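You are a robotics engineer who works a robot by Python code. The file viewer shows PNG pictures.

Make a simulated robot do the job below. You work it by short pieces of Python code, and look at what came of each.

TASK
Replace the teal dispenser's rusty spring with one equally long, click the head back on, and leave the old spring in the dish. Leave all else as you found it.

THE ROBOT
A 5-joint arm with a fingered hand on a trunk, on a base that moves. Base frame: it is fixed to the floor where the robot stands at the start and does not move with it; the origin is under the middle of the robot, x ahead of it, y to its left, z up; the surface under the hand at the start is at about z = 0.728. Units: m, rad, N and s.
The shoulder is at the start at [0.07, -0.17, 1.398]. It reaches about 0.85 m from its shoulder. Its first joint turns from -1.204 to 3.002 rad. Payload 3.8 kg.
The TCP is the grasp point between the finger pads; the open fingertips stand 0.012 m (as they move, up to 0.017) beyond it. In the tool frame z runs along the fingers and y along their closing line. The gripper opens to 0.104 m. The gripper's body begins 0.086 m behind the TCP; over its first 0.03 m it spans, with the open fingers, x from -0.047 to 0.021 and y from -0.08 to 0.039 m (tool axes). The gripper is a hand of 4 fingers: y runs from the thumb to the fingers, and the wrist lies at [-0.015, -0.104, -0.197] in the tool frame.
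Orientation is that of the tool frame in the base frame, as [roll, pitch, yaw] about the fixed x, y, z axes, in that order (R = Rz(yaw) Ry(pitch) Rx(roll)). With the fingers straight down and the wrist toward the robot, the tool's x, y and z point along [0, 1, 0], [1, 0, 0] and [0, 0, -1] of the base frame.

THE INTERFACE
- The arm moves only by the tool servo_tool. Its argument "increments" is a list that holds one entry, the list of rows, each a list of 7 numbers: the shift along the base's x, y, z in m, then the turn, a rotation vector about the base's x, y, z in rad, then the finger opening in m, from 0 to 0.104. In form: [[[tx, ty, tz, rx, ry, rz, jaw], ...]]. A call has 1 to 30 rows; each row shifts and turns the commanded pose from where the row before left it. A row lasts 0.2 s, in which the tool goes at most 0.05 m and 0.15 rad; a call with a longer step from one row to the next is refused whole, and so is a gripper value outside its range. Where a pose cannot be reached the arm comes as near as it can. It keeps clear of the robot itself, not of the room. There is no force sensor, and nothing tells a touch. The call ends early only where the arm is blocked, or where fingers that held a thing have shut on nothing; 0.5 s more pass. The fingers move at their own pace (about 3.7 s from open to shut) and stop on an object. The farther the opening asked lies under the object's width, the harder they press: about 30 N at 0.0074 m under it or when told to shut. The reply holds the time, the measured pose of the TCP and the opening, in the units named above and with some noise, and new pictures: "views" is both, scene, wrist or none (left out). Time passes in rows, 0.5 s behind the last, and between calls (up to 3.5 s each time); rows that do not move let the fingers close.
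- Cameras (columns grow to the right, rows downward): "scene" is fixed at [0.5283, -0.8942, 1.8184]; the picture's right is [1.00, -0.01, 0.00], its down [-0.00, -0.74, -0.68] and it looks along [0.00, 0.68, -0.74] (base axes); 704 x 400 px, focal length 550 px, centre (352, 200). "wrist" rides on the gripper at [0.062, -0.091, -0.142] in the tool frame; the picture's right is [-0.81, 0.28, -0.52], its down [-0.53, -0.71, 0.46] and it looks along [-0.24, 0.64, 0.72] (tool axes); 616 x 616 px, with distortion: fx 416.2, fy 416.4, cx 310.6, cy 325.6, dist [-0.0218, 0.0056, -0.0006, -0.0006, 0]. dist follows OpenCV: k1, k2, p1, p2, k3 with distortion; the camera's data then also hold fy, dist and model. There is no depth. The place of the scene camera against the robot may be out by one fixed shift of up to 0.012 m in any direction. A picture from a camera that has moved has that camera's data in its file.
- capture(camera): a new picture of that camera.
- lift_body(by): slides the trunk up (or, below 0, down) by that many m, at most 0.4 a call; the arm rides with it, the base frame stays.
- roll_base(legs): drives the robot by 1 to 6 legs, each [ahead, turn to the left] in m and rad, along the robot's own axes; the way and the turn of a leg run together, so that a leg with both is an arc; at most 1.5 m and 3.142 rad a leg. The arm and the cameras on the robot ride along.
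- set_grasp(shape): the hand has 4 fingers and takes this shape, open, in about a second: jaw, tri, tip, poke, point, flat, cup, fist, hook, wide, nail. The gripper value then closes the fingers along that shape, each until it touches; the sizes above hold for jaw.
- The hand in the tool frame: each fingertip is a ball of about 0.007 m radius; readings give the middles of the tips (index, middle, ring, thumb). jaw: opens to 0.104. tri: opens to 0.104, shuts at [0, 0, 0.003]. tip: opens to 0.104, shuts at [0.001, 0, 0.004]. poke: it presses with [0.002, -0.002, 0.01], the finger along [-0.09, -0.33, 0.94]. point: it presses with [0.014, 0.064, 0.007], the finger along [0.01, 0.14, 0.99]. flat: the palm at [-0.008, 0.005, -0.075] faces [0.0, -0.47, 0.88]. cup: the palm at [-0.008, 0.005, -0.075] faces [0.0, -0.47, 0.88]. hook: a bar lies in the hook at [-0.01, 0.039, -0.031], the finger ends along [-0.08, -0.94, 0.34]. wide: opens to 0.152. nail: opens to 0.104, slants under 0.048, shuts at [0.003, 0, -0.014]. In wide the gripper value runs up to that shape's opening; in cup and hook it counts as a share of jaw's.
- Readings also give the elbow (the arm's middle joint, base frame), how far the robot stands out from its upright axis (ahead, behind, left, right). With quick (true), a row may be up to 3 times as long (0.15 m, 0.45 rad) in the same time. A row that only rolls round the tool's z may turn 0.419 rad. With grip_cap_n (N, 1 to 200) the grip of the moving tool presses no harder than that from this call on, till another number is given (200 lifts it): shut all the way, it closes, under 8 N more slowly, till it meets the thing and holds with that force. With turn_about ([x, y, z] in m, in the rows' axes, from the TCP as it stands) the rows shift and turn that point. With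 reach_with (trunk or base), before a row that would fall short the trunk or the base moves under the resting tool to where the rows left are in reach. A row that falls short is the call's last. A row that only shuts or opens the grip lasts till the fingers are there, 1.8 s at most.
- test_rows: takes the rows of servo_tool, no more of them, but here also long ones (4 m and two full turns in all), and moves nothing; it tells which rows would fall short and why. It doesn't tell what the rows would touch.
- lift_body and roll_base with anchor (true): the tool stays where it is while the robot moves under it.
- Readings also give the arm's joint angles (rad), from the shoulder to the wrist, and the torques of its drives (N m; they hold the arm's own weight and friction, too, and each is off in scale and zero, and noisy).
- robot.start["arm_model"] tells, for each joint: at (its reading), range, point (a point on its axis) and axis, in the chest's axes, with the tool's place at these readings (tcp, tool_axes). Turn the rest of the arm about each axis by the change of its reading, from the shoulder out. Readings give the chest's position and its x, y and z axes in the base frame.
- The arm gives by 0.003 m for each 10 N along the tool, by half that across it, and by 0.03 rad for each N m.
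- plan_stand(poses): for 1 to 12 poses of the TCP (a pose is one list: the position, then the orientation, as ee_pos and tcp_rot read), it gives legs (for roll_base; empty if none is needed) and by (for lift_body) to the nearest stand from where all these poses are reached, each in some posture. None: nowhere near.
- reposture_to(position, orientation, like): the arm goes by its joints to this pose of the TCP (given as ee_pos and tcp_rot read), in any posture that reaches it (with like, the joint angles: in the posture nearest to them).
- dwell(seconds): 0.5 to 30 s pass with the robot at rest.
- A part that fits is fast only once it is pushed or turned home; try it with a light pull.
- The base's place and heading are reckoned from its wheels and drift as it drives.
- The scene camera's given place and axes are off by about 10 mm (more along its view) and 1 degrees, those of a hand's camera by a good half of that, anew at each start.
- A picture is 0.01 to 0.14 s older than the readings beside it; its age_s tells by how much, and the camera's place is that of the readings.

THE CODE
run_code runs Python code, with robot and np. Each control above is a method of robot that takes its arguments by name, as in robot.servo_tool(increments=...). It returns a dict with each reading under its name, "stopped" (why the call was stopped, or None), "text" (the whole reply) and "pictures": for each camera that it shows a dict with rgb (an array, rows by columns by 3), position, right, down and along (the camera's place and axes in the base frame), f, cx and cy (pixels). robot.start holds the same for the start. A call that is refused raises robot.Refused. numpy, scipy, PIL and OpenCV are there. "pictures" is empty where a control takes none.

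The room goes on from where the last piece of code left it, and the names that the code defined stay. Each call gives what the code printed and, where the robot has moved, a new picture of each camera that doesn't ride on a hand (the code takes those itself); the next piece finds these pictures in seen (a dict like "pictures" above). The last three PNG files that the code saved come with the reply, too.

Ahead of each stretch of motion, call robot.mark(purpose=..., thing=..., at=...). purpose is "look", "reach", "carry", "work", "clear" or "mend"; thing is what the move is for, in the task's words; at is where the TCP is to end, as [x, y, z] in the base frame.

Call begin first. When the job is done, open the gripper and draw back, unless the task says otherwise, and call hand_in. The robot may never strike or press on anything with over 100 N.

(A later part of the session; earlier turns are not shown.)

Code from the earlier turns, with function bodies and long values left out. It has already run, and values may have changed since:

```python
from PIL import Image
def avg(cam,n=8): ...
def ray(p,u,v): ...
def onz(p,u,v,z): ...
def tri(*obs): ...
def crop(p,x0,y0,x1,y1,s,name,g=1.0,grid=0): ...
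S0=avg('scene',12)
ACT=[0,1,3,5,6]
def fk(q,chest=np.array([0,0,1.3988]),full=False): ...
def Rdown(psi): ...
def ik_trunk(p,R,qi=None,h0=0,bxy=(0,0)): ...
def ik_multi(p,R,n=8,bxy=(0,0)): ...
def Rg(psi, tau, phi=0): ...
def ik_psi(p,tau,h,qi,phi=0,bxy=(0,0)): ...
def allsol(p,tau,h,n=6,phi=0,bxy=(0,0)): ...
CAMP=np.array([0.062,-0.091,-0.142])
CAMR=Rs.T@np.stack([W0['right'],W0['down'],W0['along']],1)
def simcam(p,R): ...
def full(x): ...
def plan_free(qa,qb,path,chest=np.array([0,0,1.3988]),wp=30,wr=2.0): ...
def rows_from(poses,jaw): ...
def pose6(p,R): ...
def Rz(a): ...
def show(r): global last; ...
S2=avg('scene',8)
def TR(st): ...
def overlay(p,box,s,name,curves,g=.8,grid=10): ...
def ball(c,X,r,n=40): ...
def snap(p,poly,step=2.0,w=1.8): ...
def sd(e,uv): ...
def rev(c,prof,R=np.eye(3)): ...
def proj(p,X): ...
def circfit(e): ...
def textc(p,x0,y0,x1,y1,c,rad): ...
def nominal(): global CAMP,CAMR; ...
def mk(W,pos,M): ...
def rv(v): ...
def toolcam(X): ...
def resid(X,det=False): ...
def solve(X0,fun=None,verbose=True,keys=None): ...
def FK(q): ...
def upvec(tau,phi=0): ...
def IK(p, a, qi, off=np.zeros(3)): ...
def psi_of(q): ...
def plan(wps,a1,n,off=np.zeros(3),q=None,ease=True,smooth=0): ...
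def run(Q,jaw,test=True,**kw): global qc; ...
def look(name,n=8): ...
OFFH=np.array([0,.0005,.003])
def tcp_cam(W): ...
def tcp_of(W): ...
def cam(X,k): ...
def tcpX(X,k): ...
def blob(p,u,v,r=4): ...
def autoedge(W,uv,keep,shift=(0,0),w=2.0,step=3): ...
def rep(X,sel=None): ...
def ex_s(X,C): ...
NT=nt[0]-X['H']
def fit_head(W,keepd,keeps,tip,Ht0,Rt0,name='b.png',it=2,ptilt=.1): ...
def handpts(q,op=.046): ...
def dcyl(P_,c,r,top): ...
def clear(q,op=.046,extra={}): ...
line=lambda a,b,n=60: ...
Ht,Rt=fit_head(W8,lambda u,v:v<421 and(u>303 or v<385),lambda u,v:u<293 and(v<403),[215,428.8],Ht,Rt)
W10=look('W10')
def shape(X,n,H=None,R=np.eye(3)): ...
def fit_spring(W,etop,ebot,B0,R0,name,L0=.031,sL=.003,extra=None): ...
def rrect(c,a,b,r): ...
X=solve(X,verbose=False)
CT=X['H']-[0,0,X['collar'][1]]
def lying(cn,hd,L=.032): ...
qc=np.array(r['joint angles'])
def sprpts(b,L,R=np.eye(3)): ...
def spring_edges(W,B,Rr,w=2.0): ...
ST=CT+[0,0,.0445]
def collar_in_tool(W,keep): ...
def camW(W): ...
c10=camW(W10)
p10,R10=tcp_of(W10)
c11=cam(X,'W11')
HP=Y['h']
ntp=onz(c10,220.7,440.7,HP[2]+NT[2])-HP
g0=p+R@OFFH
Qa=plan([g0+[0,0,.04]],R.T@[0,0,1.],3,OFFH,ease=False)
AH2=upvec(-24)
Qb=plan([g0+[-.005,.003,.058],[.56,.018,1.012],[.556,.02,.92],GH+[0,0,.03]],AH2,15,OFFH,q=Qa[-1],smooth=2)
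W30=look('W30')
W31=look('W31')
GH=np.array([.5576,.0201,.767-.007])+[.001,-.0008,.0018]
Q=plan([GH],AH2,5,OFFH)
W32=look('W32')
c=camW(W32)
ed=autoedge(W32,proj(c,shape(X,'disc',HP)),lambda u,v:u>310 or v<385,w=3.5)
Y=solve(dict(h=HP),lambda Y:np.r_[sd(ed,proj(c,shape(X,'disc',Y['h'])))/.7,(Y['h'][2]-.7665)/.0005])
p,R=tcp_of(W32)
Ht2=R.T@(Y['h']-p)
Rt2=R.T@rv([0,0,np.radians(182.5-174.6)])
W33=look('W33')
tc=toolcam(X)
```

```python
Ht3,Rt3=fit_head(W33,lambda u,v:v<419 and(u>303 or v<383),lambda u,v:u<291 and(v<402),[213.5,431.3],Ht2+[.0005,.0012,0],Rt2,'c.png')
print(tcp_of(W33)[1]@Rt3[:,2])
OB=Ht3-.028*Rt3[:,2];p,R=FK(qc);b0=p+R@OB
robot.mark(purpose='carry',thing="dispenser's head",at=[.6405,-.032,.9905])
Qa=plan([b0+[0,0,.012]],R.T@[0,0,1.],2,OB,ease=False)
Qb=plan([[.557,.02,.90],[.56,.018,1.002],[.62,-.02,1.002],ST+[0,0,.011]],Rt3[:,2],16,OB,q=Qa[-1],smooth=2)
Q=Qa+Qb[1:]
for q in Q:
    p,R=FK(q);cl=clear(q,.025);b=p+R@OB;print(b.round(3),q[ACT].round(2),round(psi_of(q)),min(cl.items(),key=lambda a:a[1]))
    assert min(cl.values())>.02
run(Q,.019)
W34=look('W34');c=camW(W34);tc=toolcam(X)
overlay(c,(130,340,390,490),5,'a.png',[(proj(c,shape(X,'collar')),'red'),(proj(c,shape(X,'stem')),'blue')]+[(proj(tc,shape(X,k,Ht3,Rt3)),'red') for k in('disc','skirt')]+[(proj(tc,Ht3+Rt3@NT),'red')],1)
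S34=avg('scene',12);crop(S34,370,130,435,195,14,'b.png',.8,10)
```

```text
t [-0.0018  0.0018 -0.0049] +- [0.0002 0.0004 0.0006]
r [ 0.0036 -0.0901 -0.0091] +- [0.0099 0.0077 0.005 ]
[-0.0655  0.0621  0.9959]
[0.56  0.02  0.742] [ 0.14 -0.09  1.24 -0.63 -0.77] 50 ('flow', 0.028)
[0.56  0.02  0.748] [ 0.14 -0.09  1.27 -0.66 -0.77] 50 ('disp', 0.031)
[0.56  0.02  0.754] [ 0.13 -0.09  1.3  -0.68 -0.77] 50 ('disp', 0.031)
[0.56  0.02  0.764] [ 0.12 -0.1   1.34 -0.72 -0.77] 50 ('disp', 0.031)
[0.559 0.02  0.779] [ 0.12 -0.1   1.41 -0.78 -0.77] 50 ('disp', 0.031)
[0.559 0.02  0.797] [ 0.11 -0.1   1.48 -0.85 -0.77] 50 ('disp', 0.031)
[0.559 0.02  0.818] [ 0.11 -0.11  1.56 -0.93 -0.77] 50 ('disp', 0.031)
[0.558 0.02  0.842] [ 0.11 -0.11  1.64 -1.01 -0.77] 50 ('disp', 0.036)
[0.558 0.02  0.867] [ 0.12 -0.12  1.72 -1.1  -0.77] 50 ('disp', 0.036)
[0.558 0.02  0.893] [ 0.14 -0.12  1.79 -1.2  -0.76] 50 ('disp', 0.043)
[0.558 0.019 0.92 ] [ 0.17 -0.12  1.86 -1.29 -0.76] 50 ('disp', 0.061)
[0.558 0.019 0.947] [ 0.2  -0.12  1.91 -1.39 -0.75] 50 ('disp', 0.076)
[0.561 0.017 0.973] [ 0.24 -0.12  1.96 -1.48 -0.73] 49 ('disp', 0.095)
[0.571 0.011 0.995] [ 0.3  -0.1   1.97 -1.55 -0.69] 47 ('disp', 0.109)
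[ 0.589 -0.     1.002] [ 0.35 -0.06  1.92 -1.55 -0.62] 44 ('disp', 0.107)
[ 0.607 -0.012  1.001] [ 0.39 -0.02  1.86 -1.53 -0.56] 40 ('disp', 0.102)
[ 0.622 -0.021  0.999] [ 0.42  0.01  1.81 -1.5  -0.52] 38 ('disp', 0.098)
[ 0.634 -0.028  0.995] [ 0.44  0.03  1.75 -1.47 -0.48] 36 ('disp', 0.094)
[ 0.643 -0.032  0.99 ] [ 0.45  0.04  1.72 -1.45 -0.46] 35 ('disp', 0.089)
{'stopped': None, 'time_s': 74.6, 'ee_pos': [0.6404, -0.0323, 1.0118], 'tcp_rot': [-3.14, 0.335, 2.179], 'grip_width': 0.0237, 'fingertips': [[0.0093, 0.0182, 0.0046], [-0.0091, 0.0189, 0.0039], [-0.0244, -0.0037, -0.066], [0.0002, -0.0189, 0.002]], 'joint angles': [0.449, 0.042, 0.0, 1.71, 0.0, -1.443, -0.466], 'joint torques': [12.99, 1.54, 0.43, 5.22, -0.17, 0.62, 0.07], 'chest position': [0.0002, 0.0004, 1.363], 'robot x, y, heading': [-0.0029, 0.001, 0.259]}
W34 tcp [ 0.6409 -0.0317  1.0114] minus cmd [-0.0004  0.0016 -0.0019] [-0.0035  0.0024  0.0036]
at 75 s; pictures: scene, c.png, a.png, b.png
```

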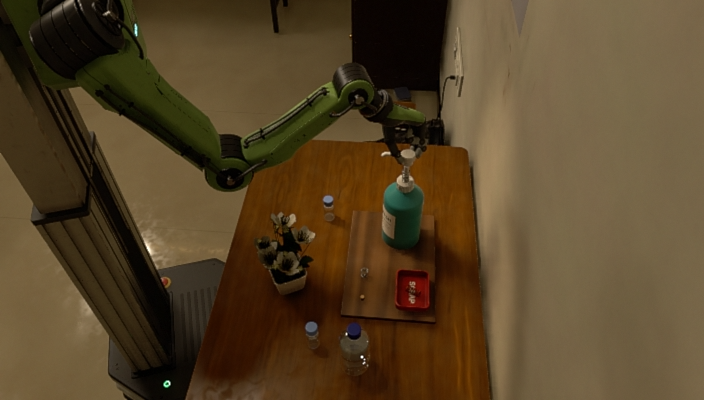

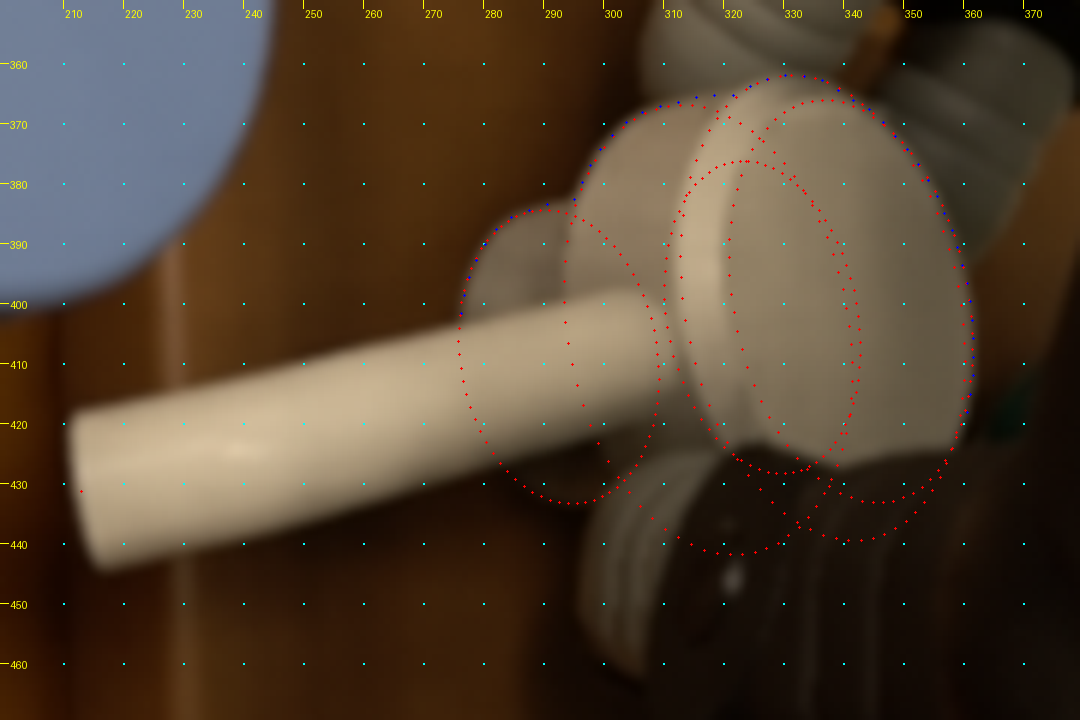

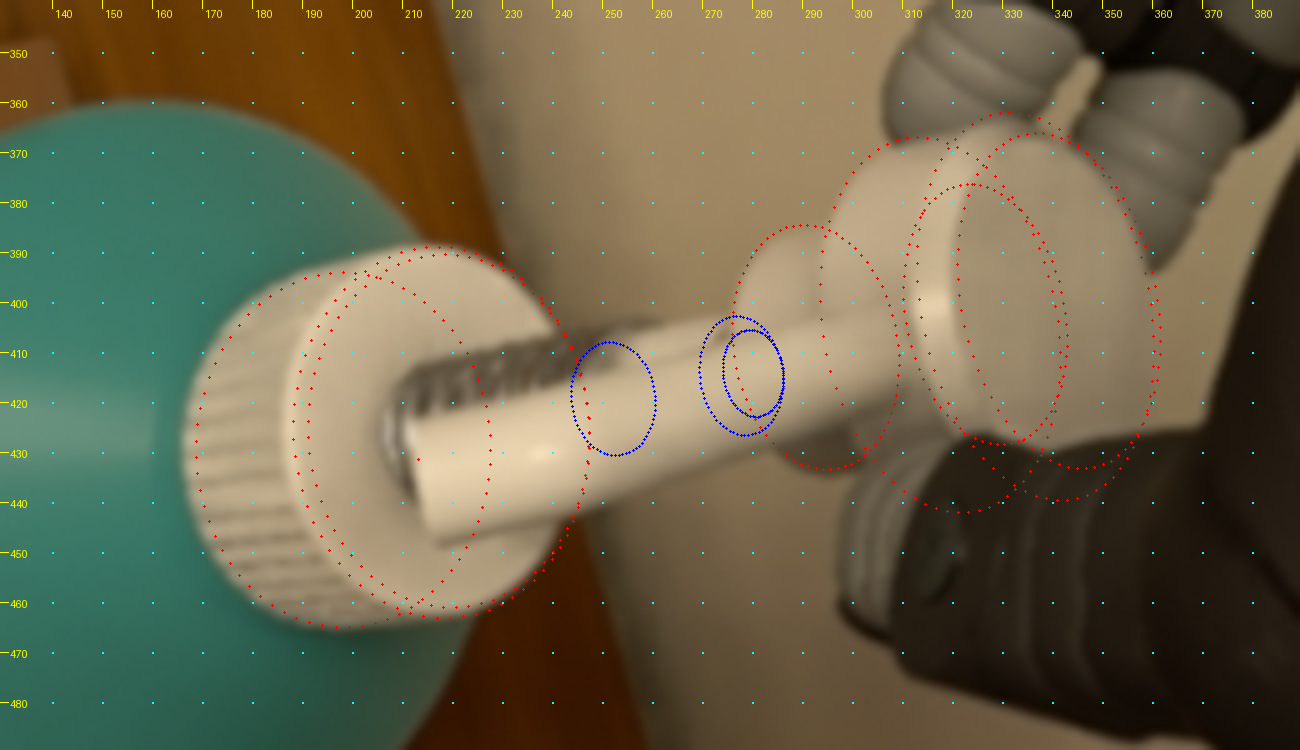

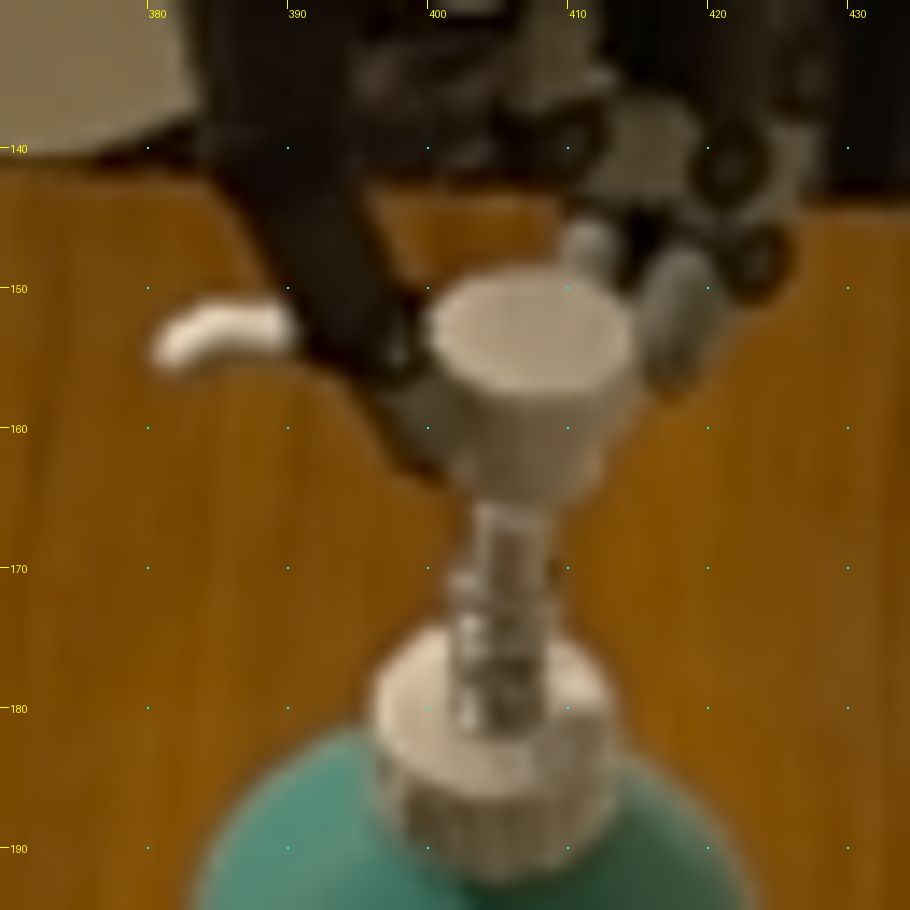

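```python
Ht4,Rt4=fit_head(W34,lambda u,v:v<421 and(u>303 or v<383),lambda u,v:(u<291 and v<402) or(v>431 and u<297),[214,436],Ht3,Rt3,'c.png')
p,R=tcp_of(W34);print('axis',R@Rt4[:,2],'grip centre in tool',Ht4-.008*Rt4[:,2])
OB=Ht4-.028*Rt4[:,2]
h,d=collar_in_tool(W34,lambda u,v:not(u>232 and 400<v<450));dv=R@(h-OB)+(ST-X['H']);print(d,'stem top minus skirt bottom',dv)
n=R@Rt4@NT;print('nozzle heading',np.degrees(np.arctan2(n[1],n[0])))
cs=cam(X,'S');Hw=X['H']+R@(Ht4-h)
overlay(S34,(375,140,425,190),18,'a.png',[(proj(cs,shape(X,k,Hw,R@Rt4)[::2]),'red') for k in('disc','skirt')]+[(proj(cs,shape(X,'collar')[::2]),'red'),(proj(cs,Hw+n),'red')])
overlay(S0,(375,145,425,195),18,'b.png',[(proj(cs,shape(X,k)[::2]),'red') for k in('disc','skirt','collar')]+[(proj(cs,X['H']+NT),'red')])
```

```text
t [-0.0022  0.0017 -0.004 ] +- [0.0002 0.0003 0.0004]
r [-0.0027 -0.0003 -0.0174] +- [0.0061 0.0067 0.0044]
axis [0.0048 0.0056 1.    ] grip centre in tool [0.0004 0.0017 0.0036]
[-0.0009  0.0006 -0.0006] stem top minus skirt bottom [-0.0007 -0.0002 -0.009 ]
nozzle heading 169.139937037486
at 75 s; pictures: c.png, a.png, b.png
```

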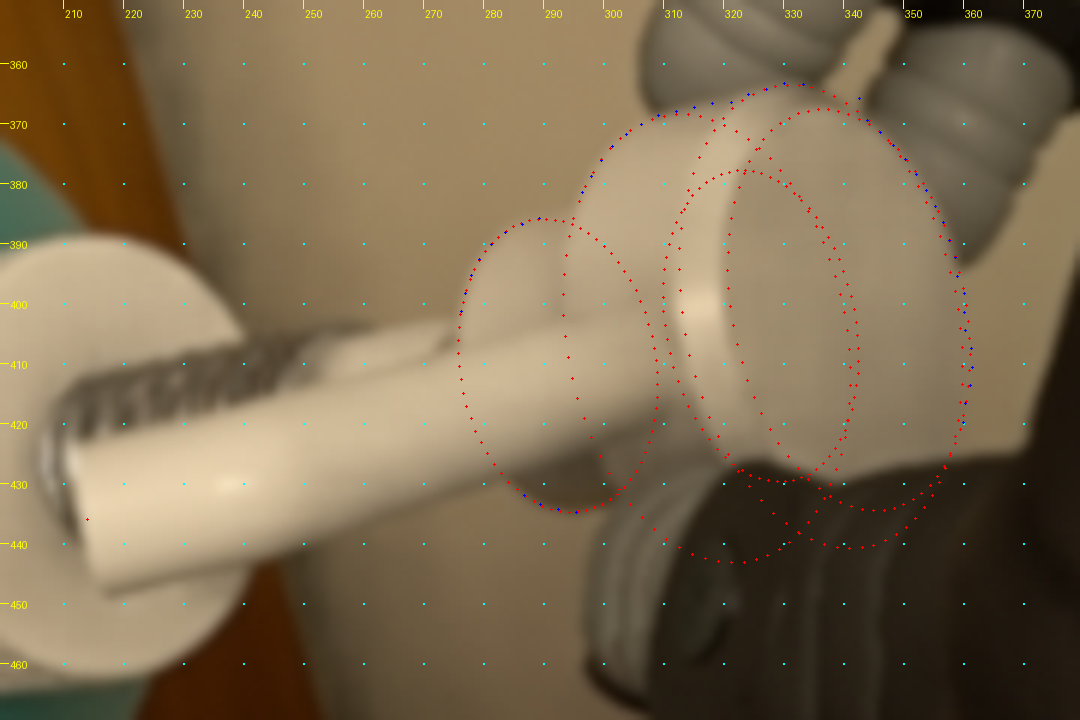

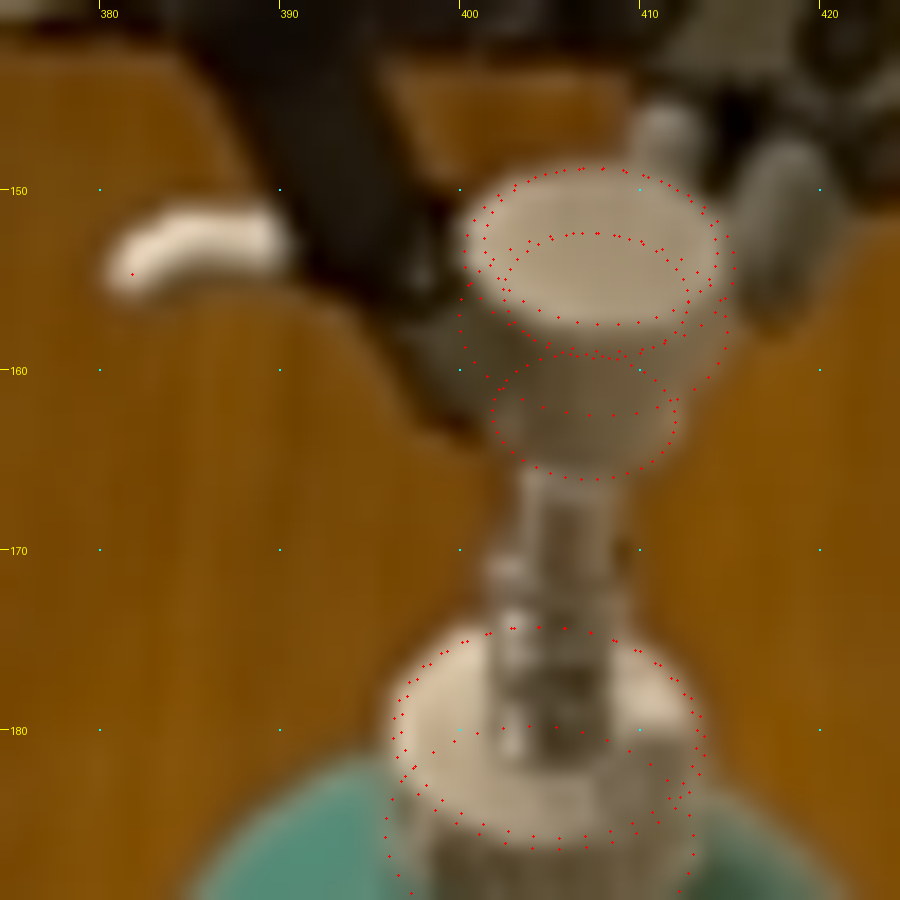

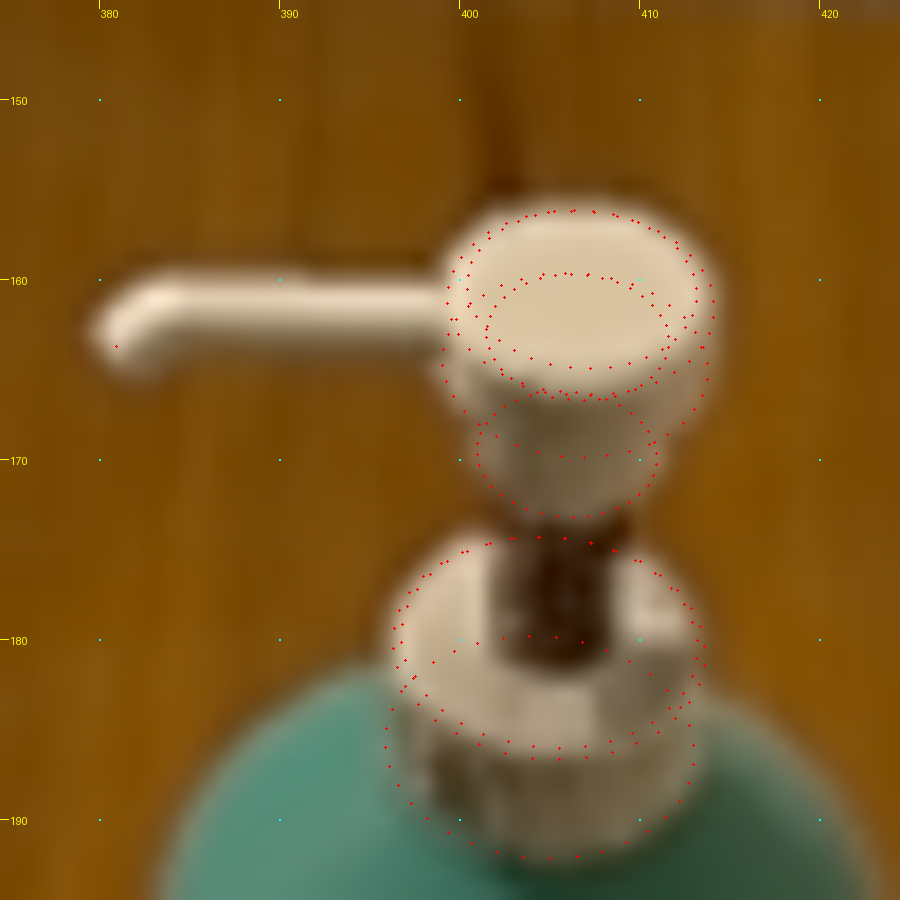

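```python
pc,Rc=FK(qc);TOPH=pc+Rc@OB+dv;AHF=Rt4[:,2]
Q=plan([TOPH+[0,0,.004],TOPH-[0,0,.006]],AHF,6,OB,ease=False);run(Q,.019)
def head_state(name,tip=None,pic='a.png'):
    W=look(name);tc=toolcam(X);p,R=tcp_of(W)
    h,d=collar_in_tool(W,lambda u,v:u<208 or v<392 or v>452)
    ed=autoedge(W,proj(tc,shape(X,'disc',Ht4,Rt4)),lambda u,v:v<419 and(u>305 or v<383),w=4.5)
    Y=solve(dict(t=Ht4.copy()),lambda Y:np.r_[sd(ed,proj(tc,shape(X,'disc',Y['t'],Rt4)))/1.,(R@(Y['t']-Ht4))/[.0003,.0003,.003]],False)
    print('head top minus home',R@(Y['t']-h),'slip',R@(Y['t']-Ht4),'collar shift',d)
    overlay(W,(160,340,390,490),5,pic,[(proj(tc,shape(X,'collar',h,R.T)),'red')]+[(proj(tc,shape(X,k,h,R.T)),'lime') for k in('disc','skirt')]+[(ed,'blue')],1)
    return W
W35=head_state('W35')
```

```text
{'stopped': None, 'time_s': 76.2, 'ee_pos': [0.6408, -0.0325, 0.9976], 'tcp_rot': [3.14, 0.337, 2.179], 'grip_width': 0.0238, 'fingertips': [[0.0093, 0.0182, 0.0046], [-0.0091, 0.0189, 0.0039], [-0.0244, -0.0037, -0.066], [0.0002, -0.0189, 0.002]], 'joint angles': [0.426, 0.042, 0.0, 1.688, 0.0, -1.398, -0.466], 'joint torques': [13.41, 0.92, 0.44, 4.7, -0.2, 0.61, 0.1], 'chest position': [-0.0001, 0.0005, 1.363], 'robot x, y, heading': [-0.0029, 0.001, 0.259]}
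W35 tcp [ 0.641  -0.0328  0.9978] minus cmd [ 0.0003  0.0008 -0.0005] [-0.0061  0.0037  0.0047]
head top minus home [-0.0001 -0.0003  0.0068] slip [ 0.     -0.     -0.0002] collar shift [0.0001 0.0002 0.0001]
at 76 s; pictures: scene, a.png
```

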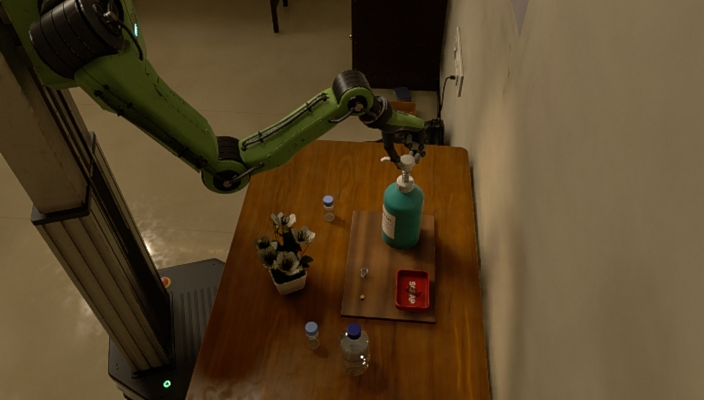

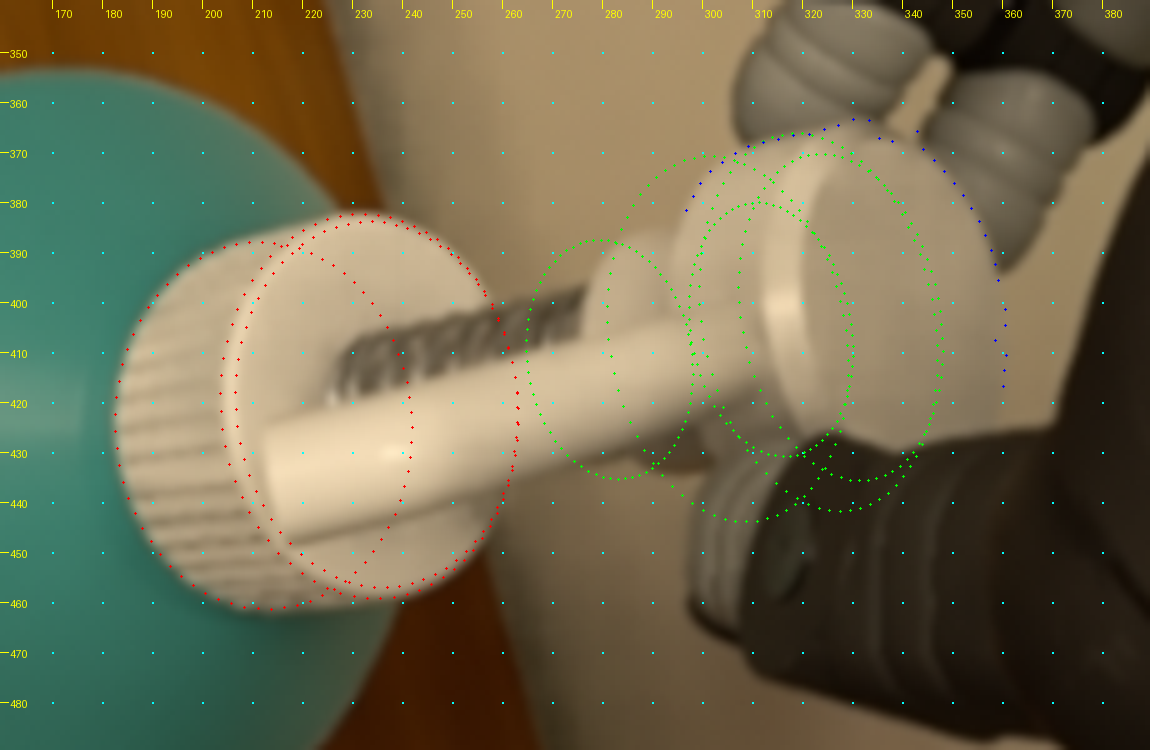

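```python
HOME=TOPH-[0,0,.0128]
robot.mark(purpose='work',thing="dispenser's head",at=(FK(qc)[0]-[0,0,.0113]).tolist())
Q=plan([HOME-[0,0,.0045]],AHF,7,OB,ease=False);run(Q,.019)
W36=head_state('W36')
```

```text
{'stopped': None, 'time_s': 77.8, 'ee_pos': [0.6411, -0.0322, 0.9925], 'tcp_rot': [3.135, 0.338, 2.178], 'grip_width': 0.0238, 'fingertips': [[0.0093, 0.0182, 0.0046], [-0.0091, 0.0189, 0.0039], [-0.0244, -0.0037, -0.066], [-0.0007, -0.0189, 0.0017]], 'joint angles': [0.417, 0.042, 0.0, 1.674, 0.0, -1.37, -0.466], 'joint torques': [8.96, 1.0, 0.27, 2.03, -0.21, -0.17, 0.11], 'chest position': [-0.0006, -0.001, 1.3633], 'robot x, y, heading': [-0.0029, 0.001, 0.259]}
W36 tcp [ 0.641  -0.0326  0.9921] minus cmd [0.0004 0.001  0.0051] [-0.0032 -0.0026  0.0057]
head top minus home [-0.0003 -0.0003  0.0016] slip [-0.     -0.0003  0.0005] collar shift [0.0002 0.0001 0.0002]
at 78 s; pictures: scene, a.png
```

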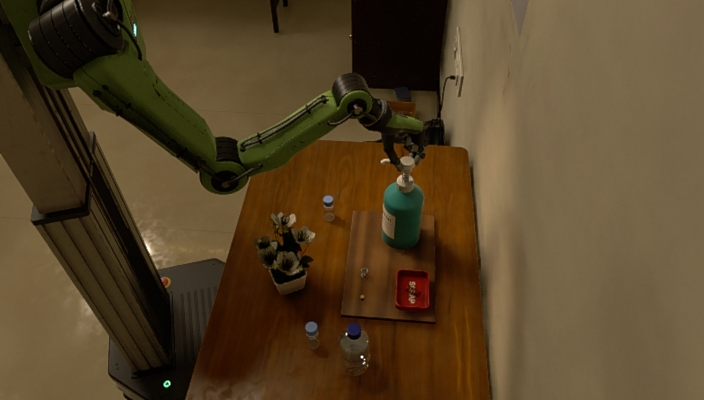

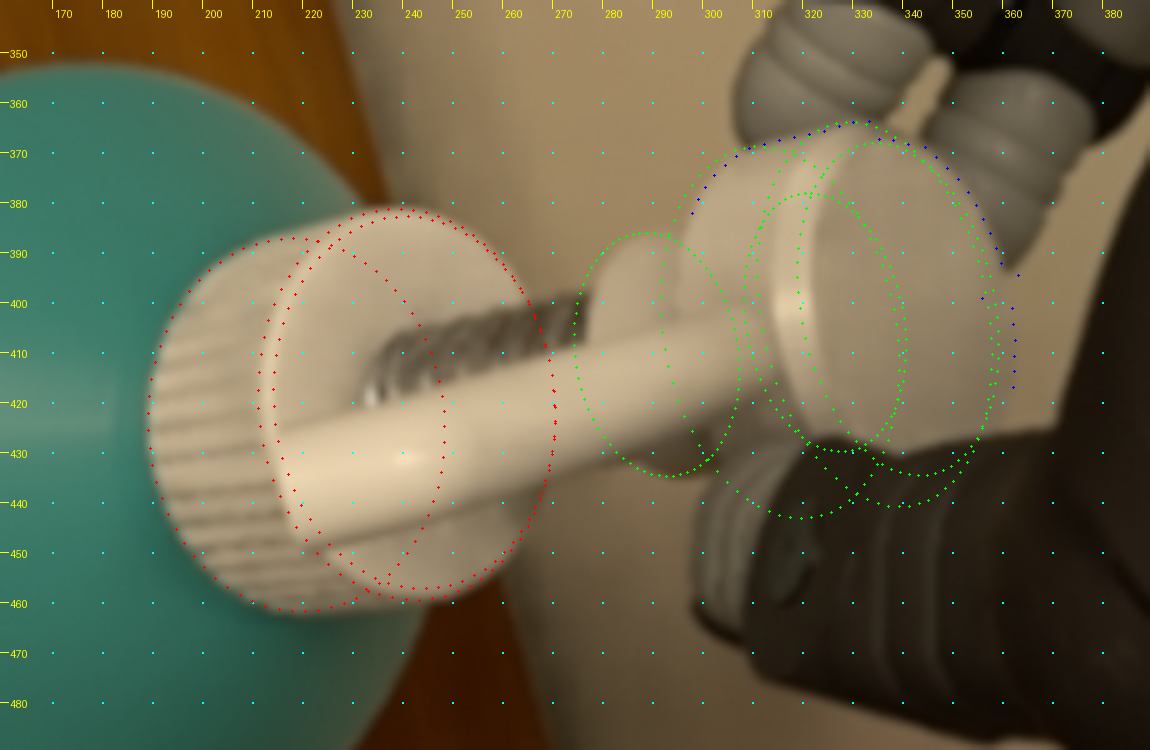

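```python
Q=plan([HOME-[0,0,.0105]],AHF,4,OB,ease=False);run(Q,.019)
W37=head_state('W37')
```

```text
{'stopped': None, 'time_s': 79.0, 'ee_pos': [0.6409, -0.0321, 0.9901], 'tcp_rot': [3.126, 0.34, 2.175], 'grip_width': 0.0237, 'fingertips': [[0.0087, 0.0188, 0.0042], [-0.0084, 0.0188, 0.0037], [-0.0244, -0.0037, -0.066], [-0.0007, -0.0189, 0.0017]], 'joint angles': [0.412, 0.042, 0.0, 1.67, 0.0, -1.354, -0.466], 'joint torques': [5.28, 0.65, 0.49, 0.24, -0.2, -0.85, 0.19], 'chest position': [-0.0026, -0.0005, 1.3626], 'robot x, y, heading': [-0.0029, 0.001, 0.259]}
W37 tcp [ 0.6404 -0.032   0.9896] minus cmd [-0.0003  0.0017  0.0086] [-0.001  -0.0107  0.0048]
head top minus home [-0.0004  0.      0.0003] slip [-0.0001 -0.0005  0.0012] collar shift [-0.0003  0.0001 -0.0003]
at 79 s; pictures: scene, a.png
```

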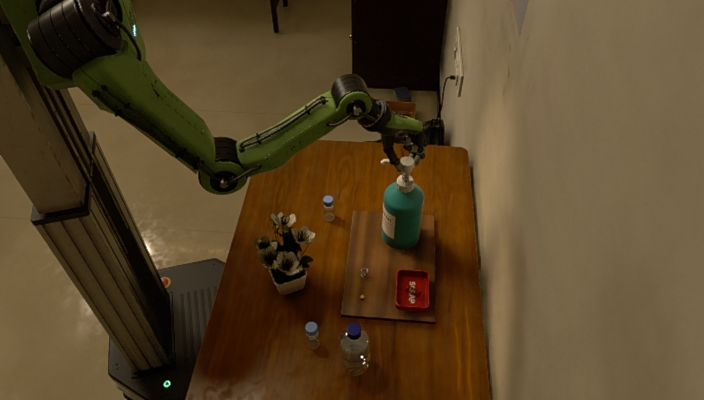

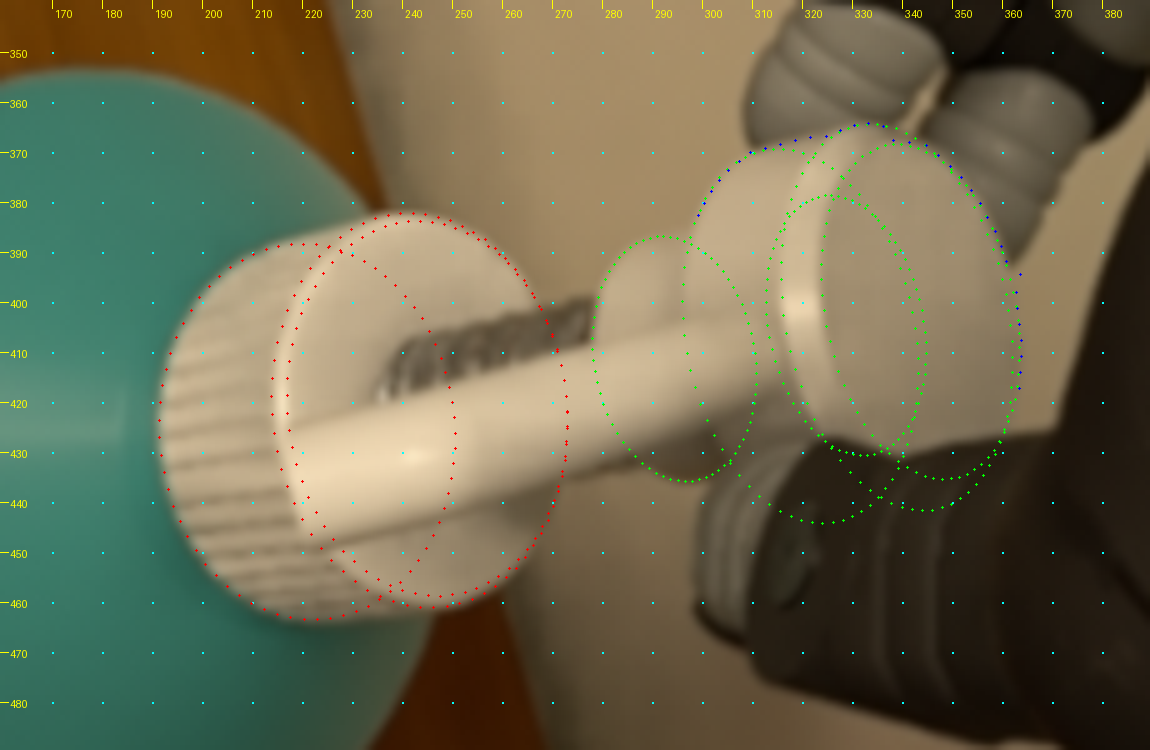

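```python
Q=plan([HOME-[0,0,.0145]],AHF,3,OB,ease=False);run(Q,.019)
W38=head_state('W38')
```

```text
{'stopped': None, 'time_s': 80.1, 'ee_pos': [0.641, -0.032, 0.9891], 'tcp_rot': [3.122, 0.342, 2.173], 'grip_width': 0.025, 'fingertips': [[0.0084, 0.0193, 0.0035], [-0.0089, 0.018, 0.0026], [-0.0244, -0.0037, -0.066], [-0.0021, -0.0198, 0.0018]], 'joint angles': [0.41, 0.04, 0.0, 1.667, 0.0, -1.344, -0.466], 'joint torques': [2.65, 0.72, 0.61, -1.65, -0.21, -1.23, 0.18], 'chest position': [-0.0047, -0.0013, 1.3636], 'robot x, y, heading': [-0.0029, 0.001, 0.259]}
W38 tcp [ 0.6414 -0.0315  0.9888] minus cmd [0.0007 0.0021 0.0119] [-0.0006 -0.0151  0.0039]
head top minus home [-0.0001  0.0001 -0.0001] slip [-0.     -0.0008  0.0019] collar shift [0.0004 0.0002 0.0002]
at 80 s; pictures: scene, a.png
```

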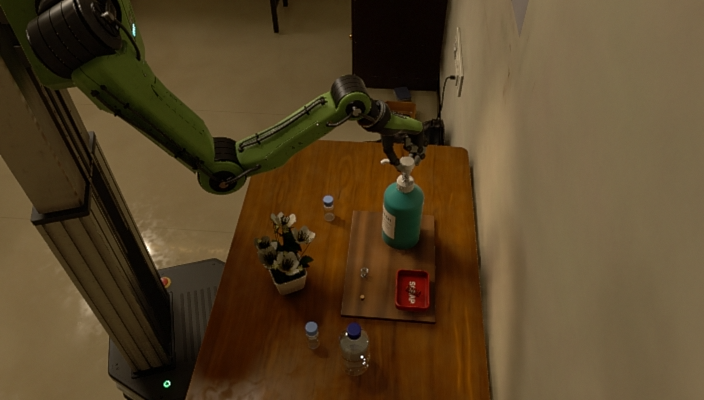

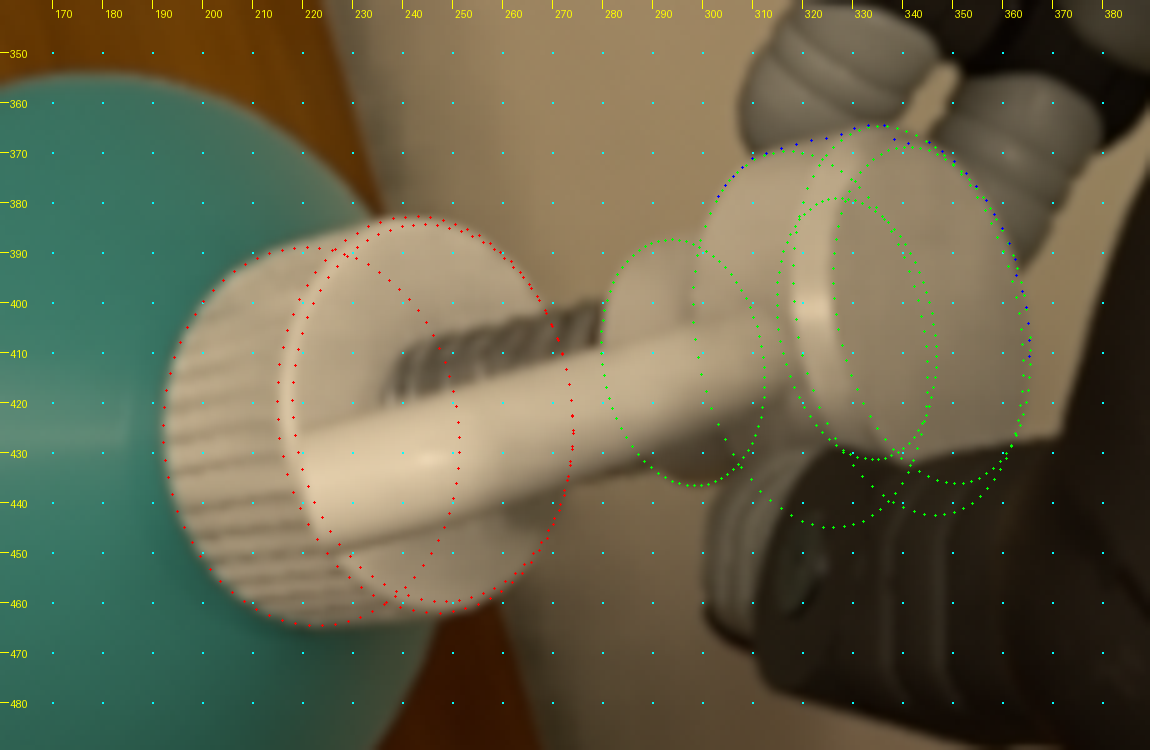

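```python
robot.mark(purpose='work',thing="dispenser's head",at=(FK(qc)[0]+[0,0,.0168]).tolist())
Q=plan([HOME+[0,0,.0023]],AHF,6,OB);run(Q,.019)
W39=head_state('W39')
```

```text
{'stopped': None, 'time_s': 81.8, 'ee_pos': [0.6397, -0.0328, 0.9912], 'tcp_rot': [3.136, 0.335, 2.177], 'grip_width': 0.0228, 'fingertips': [[0.0106, 0.0183, 0.0038], [-0.0091, 0.0185, 0.0037], [-0.0244, -0.0037, -0.066], [0.0003, -0.0196, 0.0017]], 'joint angles': [0.417, 0.042, 0.0, 1.682, 0.0, -1.379, -0.464], 'joint torques': [16.81, 1.06, 0.53, 6.58, -0.19, 1.35, 0.04], 'chest position': [0.0012, -0.0005, 1.3643], 'robot x, y, heading': [-0.0029, 0.001, 0.259]}
W39 tcp [ 0.6401 -0.0322  0.9916] minus cmd [-0.0006  0.0014 -0.0021] [-0.0031  0.0016  0.0048]
head top minus home [-0.0006  0.0001  0.0007] slip [-0.     -0.0002 -0.0004] collar shift [-0.0004  0.0002 -0.0002]
at 82 s; pictures: scene, a.png
```

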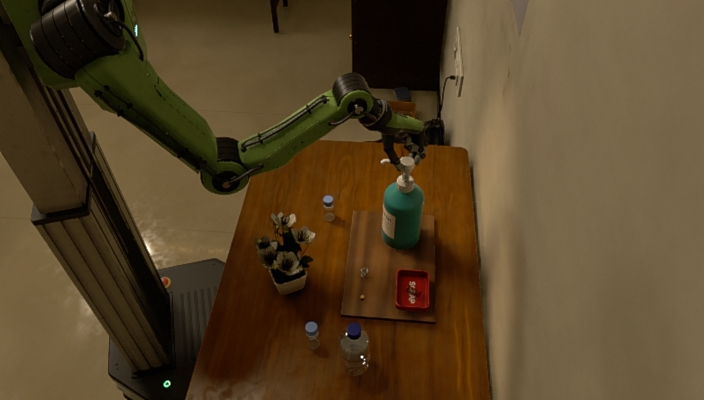

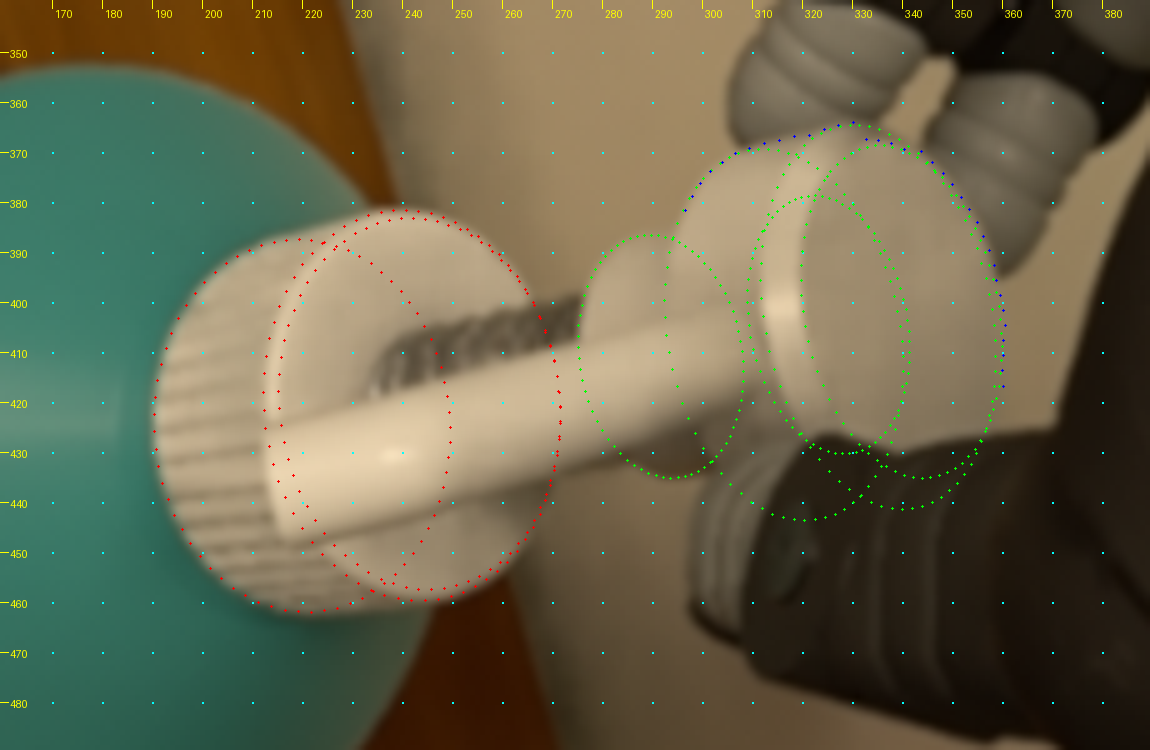

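```python
robot.mark(purpose='clear',thing="dispenser's head",at=[.58,-.09,1.09])
Q=plan([HOME-[0,0,.001]],AHF,2,OB,ease=False);run(Q+[Q[-1]],[.019,.019,.05])
W40=head_state('W40')
p,R=tcp_of(W40);h,d=collar_in_tool(W40,lambda u,v:u<208 or v<392 or v>452)
crop(W40,190,390,260,470,10,'b.png',1,10)
```

```text
{'stopped': None, 'time_s': 83.5, 'ee_pos': [0.6421, -0.0324, 0.9907], 'tcp_rot': [3.133, 0.335, 2.175], 'grip_width': 0.0497, 'fingertips': [[0.0088, 0.0336, 0.0041], [-0.0094, 0.032, 0.0033], [-0.0246, -0.0072, -0.0568], [-0.0013, -0.033, 0.0033]], 'joint angles': [0.417, 0.042, 0.0, 1.676, 0.0, -1.37, -0.464], 'joint torques': [13.05, 0.86, 0.45, 4.79, -0.19, 0.52, 0.1], 'chest position': [0.0002, -0.0002, 1.3636], 'robot x, y, heading': [-0.0028, 0.001, 0.259]}
W40 tcp [ 0.6412 -0.0326  0.9907] minus cmd [0.0006 0.001  0.0003] [-0.0017 -0.0016  0.0034]
head top minus home [0.0004 0.     0.0002] slip [-0.     -0.0001  0.0001] collar shift [-0.0003 -0.     -0.0001]
at 84 s; pictures: scene, a.png, b.png
```

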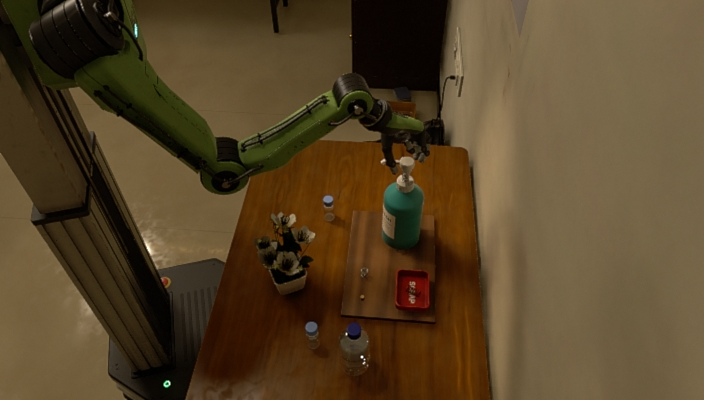

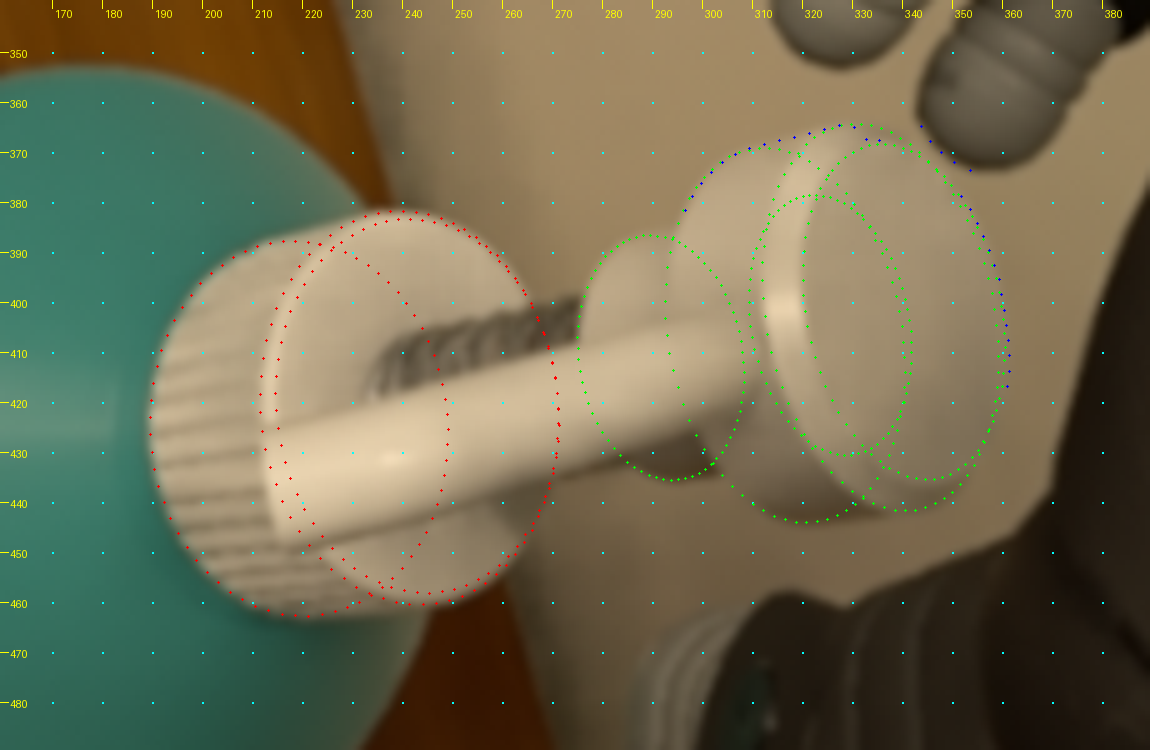

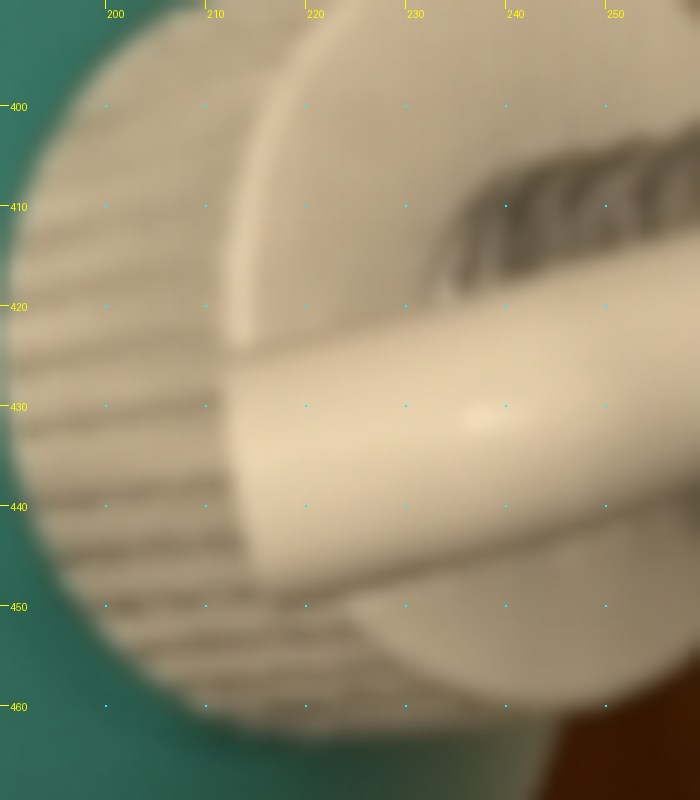

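```python
p,R=FK(qc)
Q=plan([p+[0,0,.07],[.58,-.09,1.09]],AHF,9,smooth=2)
run(Q,np.linspace(.055,.1,9))
W41=look('W41');S41=avg('scene',12)
crop(W41,0,0,616,616,1.6,'w.png',.8)
A=crop(S2,240,140,450,390,3,'a.png',.7);B=crop(S41,240,140,450,390,3,'a.png',.7)
I=Image.new('RGB',(A.width*2,A.height));I.paste(A,(0,0));I.paste(B,(A.width,0));I.save('a.png')
```

```text
{'stopped': None, 'time_s': 85.7, 'ee_pos': [0.5793, -0.0884, 1.0905], 'tcp_rot': [3.129, 0.331, 2.011], 'grip_width': 0.0961, 'fingertips': [[0.0095, 0.0562, 0.0031], [-0.0077, 0.0574, 0.0036], [-0.0249, -0.0073, -0.0556], [-0.0003, -0.0579, 0.0019]], 'joint angles': [0.417, 0.152, 0.0, 2.1, 0.0, -1.806, -0.304], 'joint torques': [12.46, 2.68, 0.4, 3.36, -0.2, 0.48, 0.06], 'chest position': [0.0, -0.0004, 1.3636], 'robot x, y, heading': [-0.0029, 0.001, 0.259]}
W41 tcp [ 0.5795 -0.0887  1.0904] minus cmd [-0.0005  0.0013  0.0004] [ 0.0024 -0.0032  0.0039]
at 86 s; pictures: scene, w.png, a.png
```

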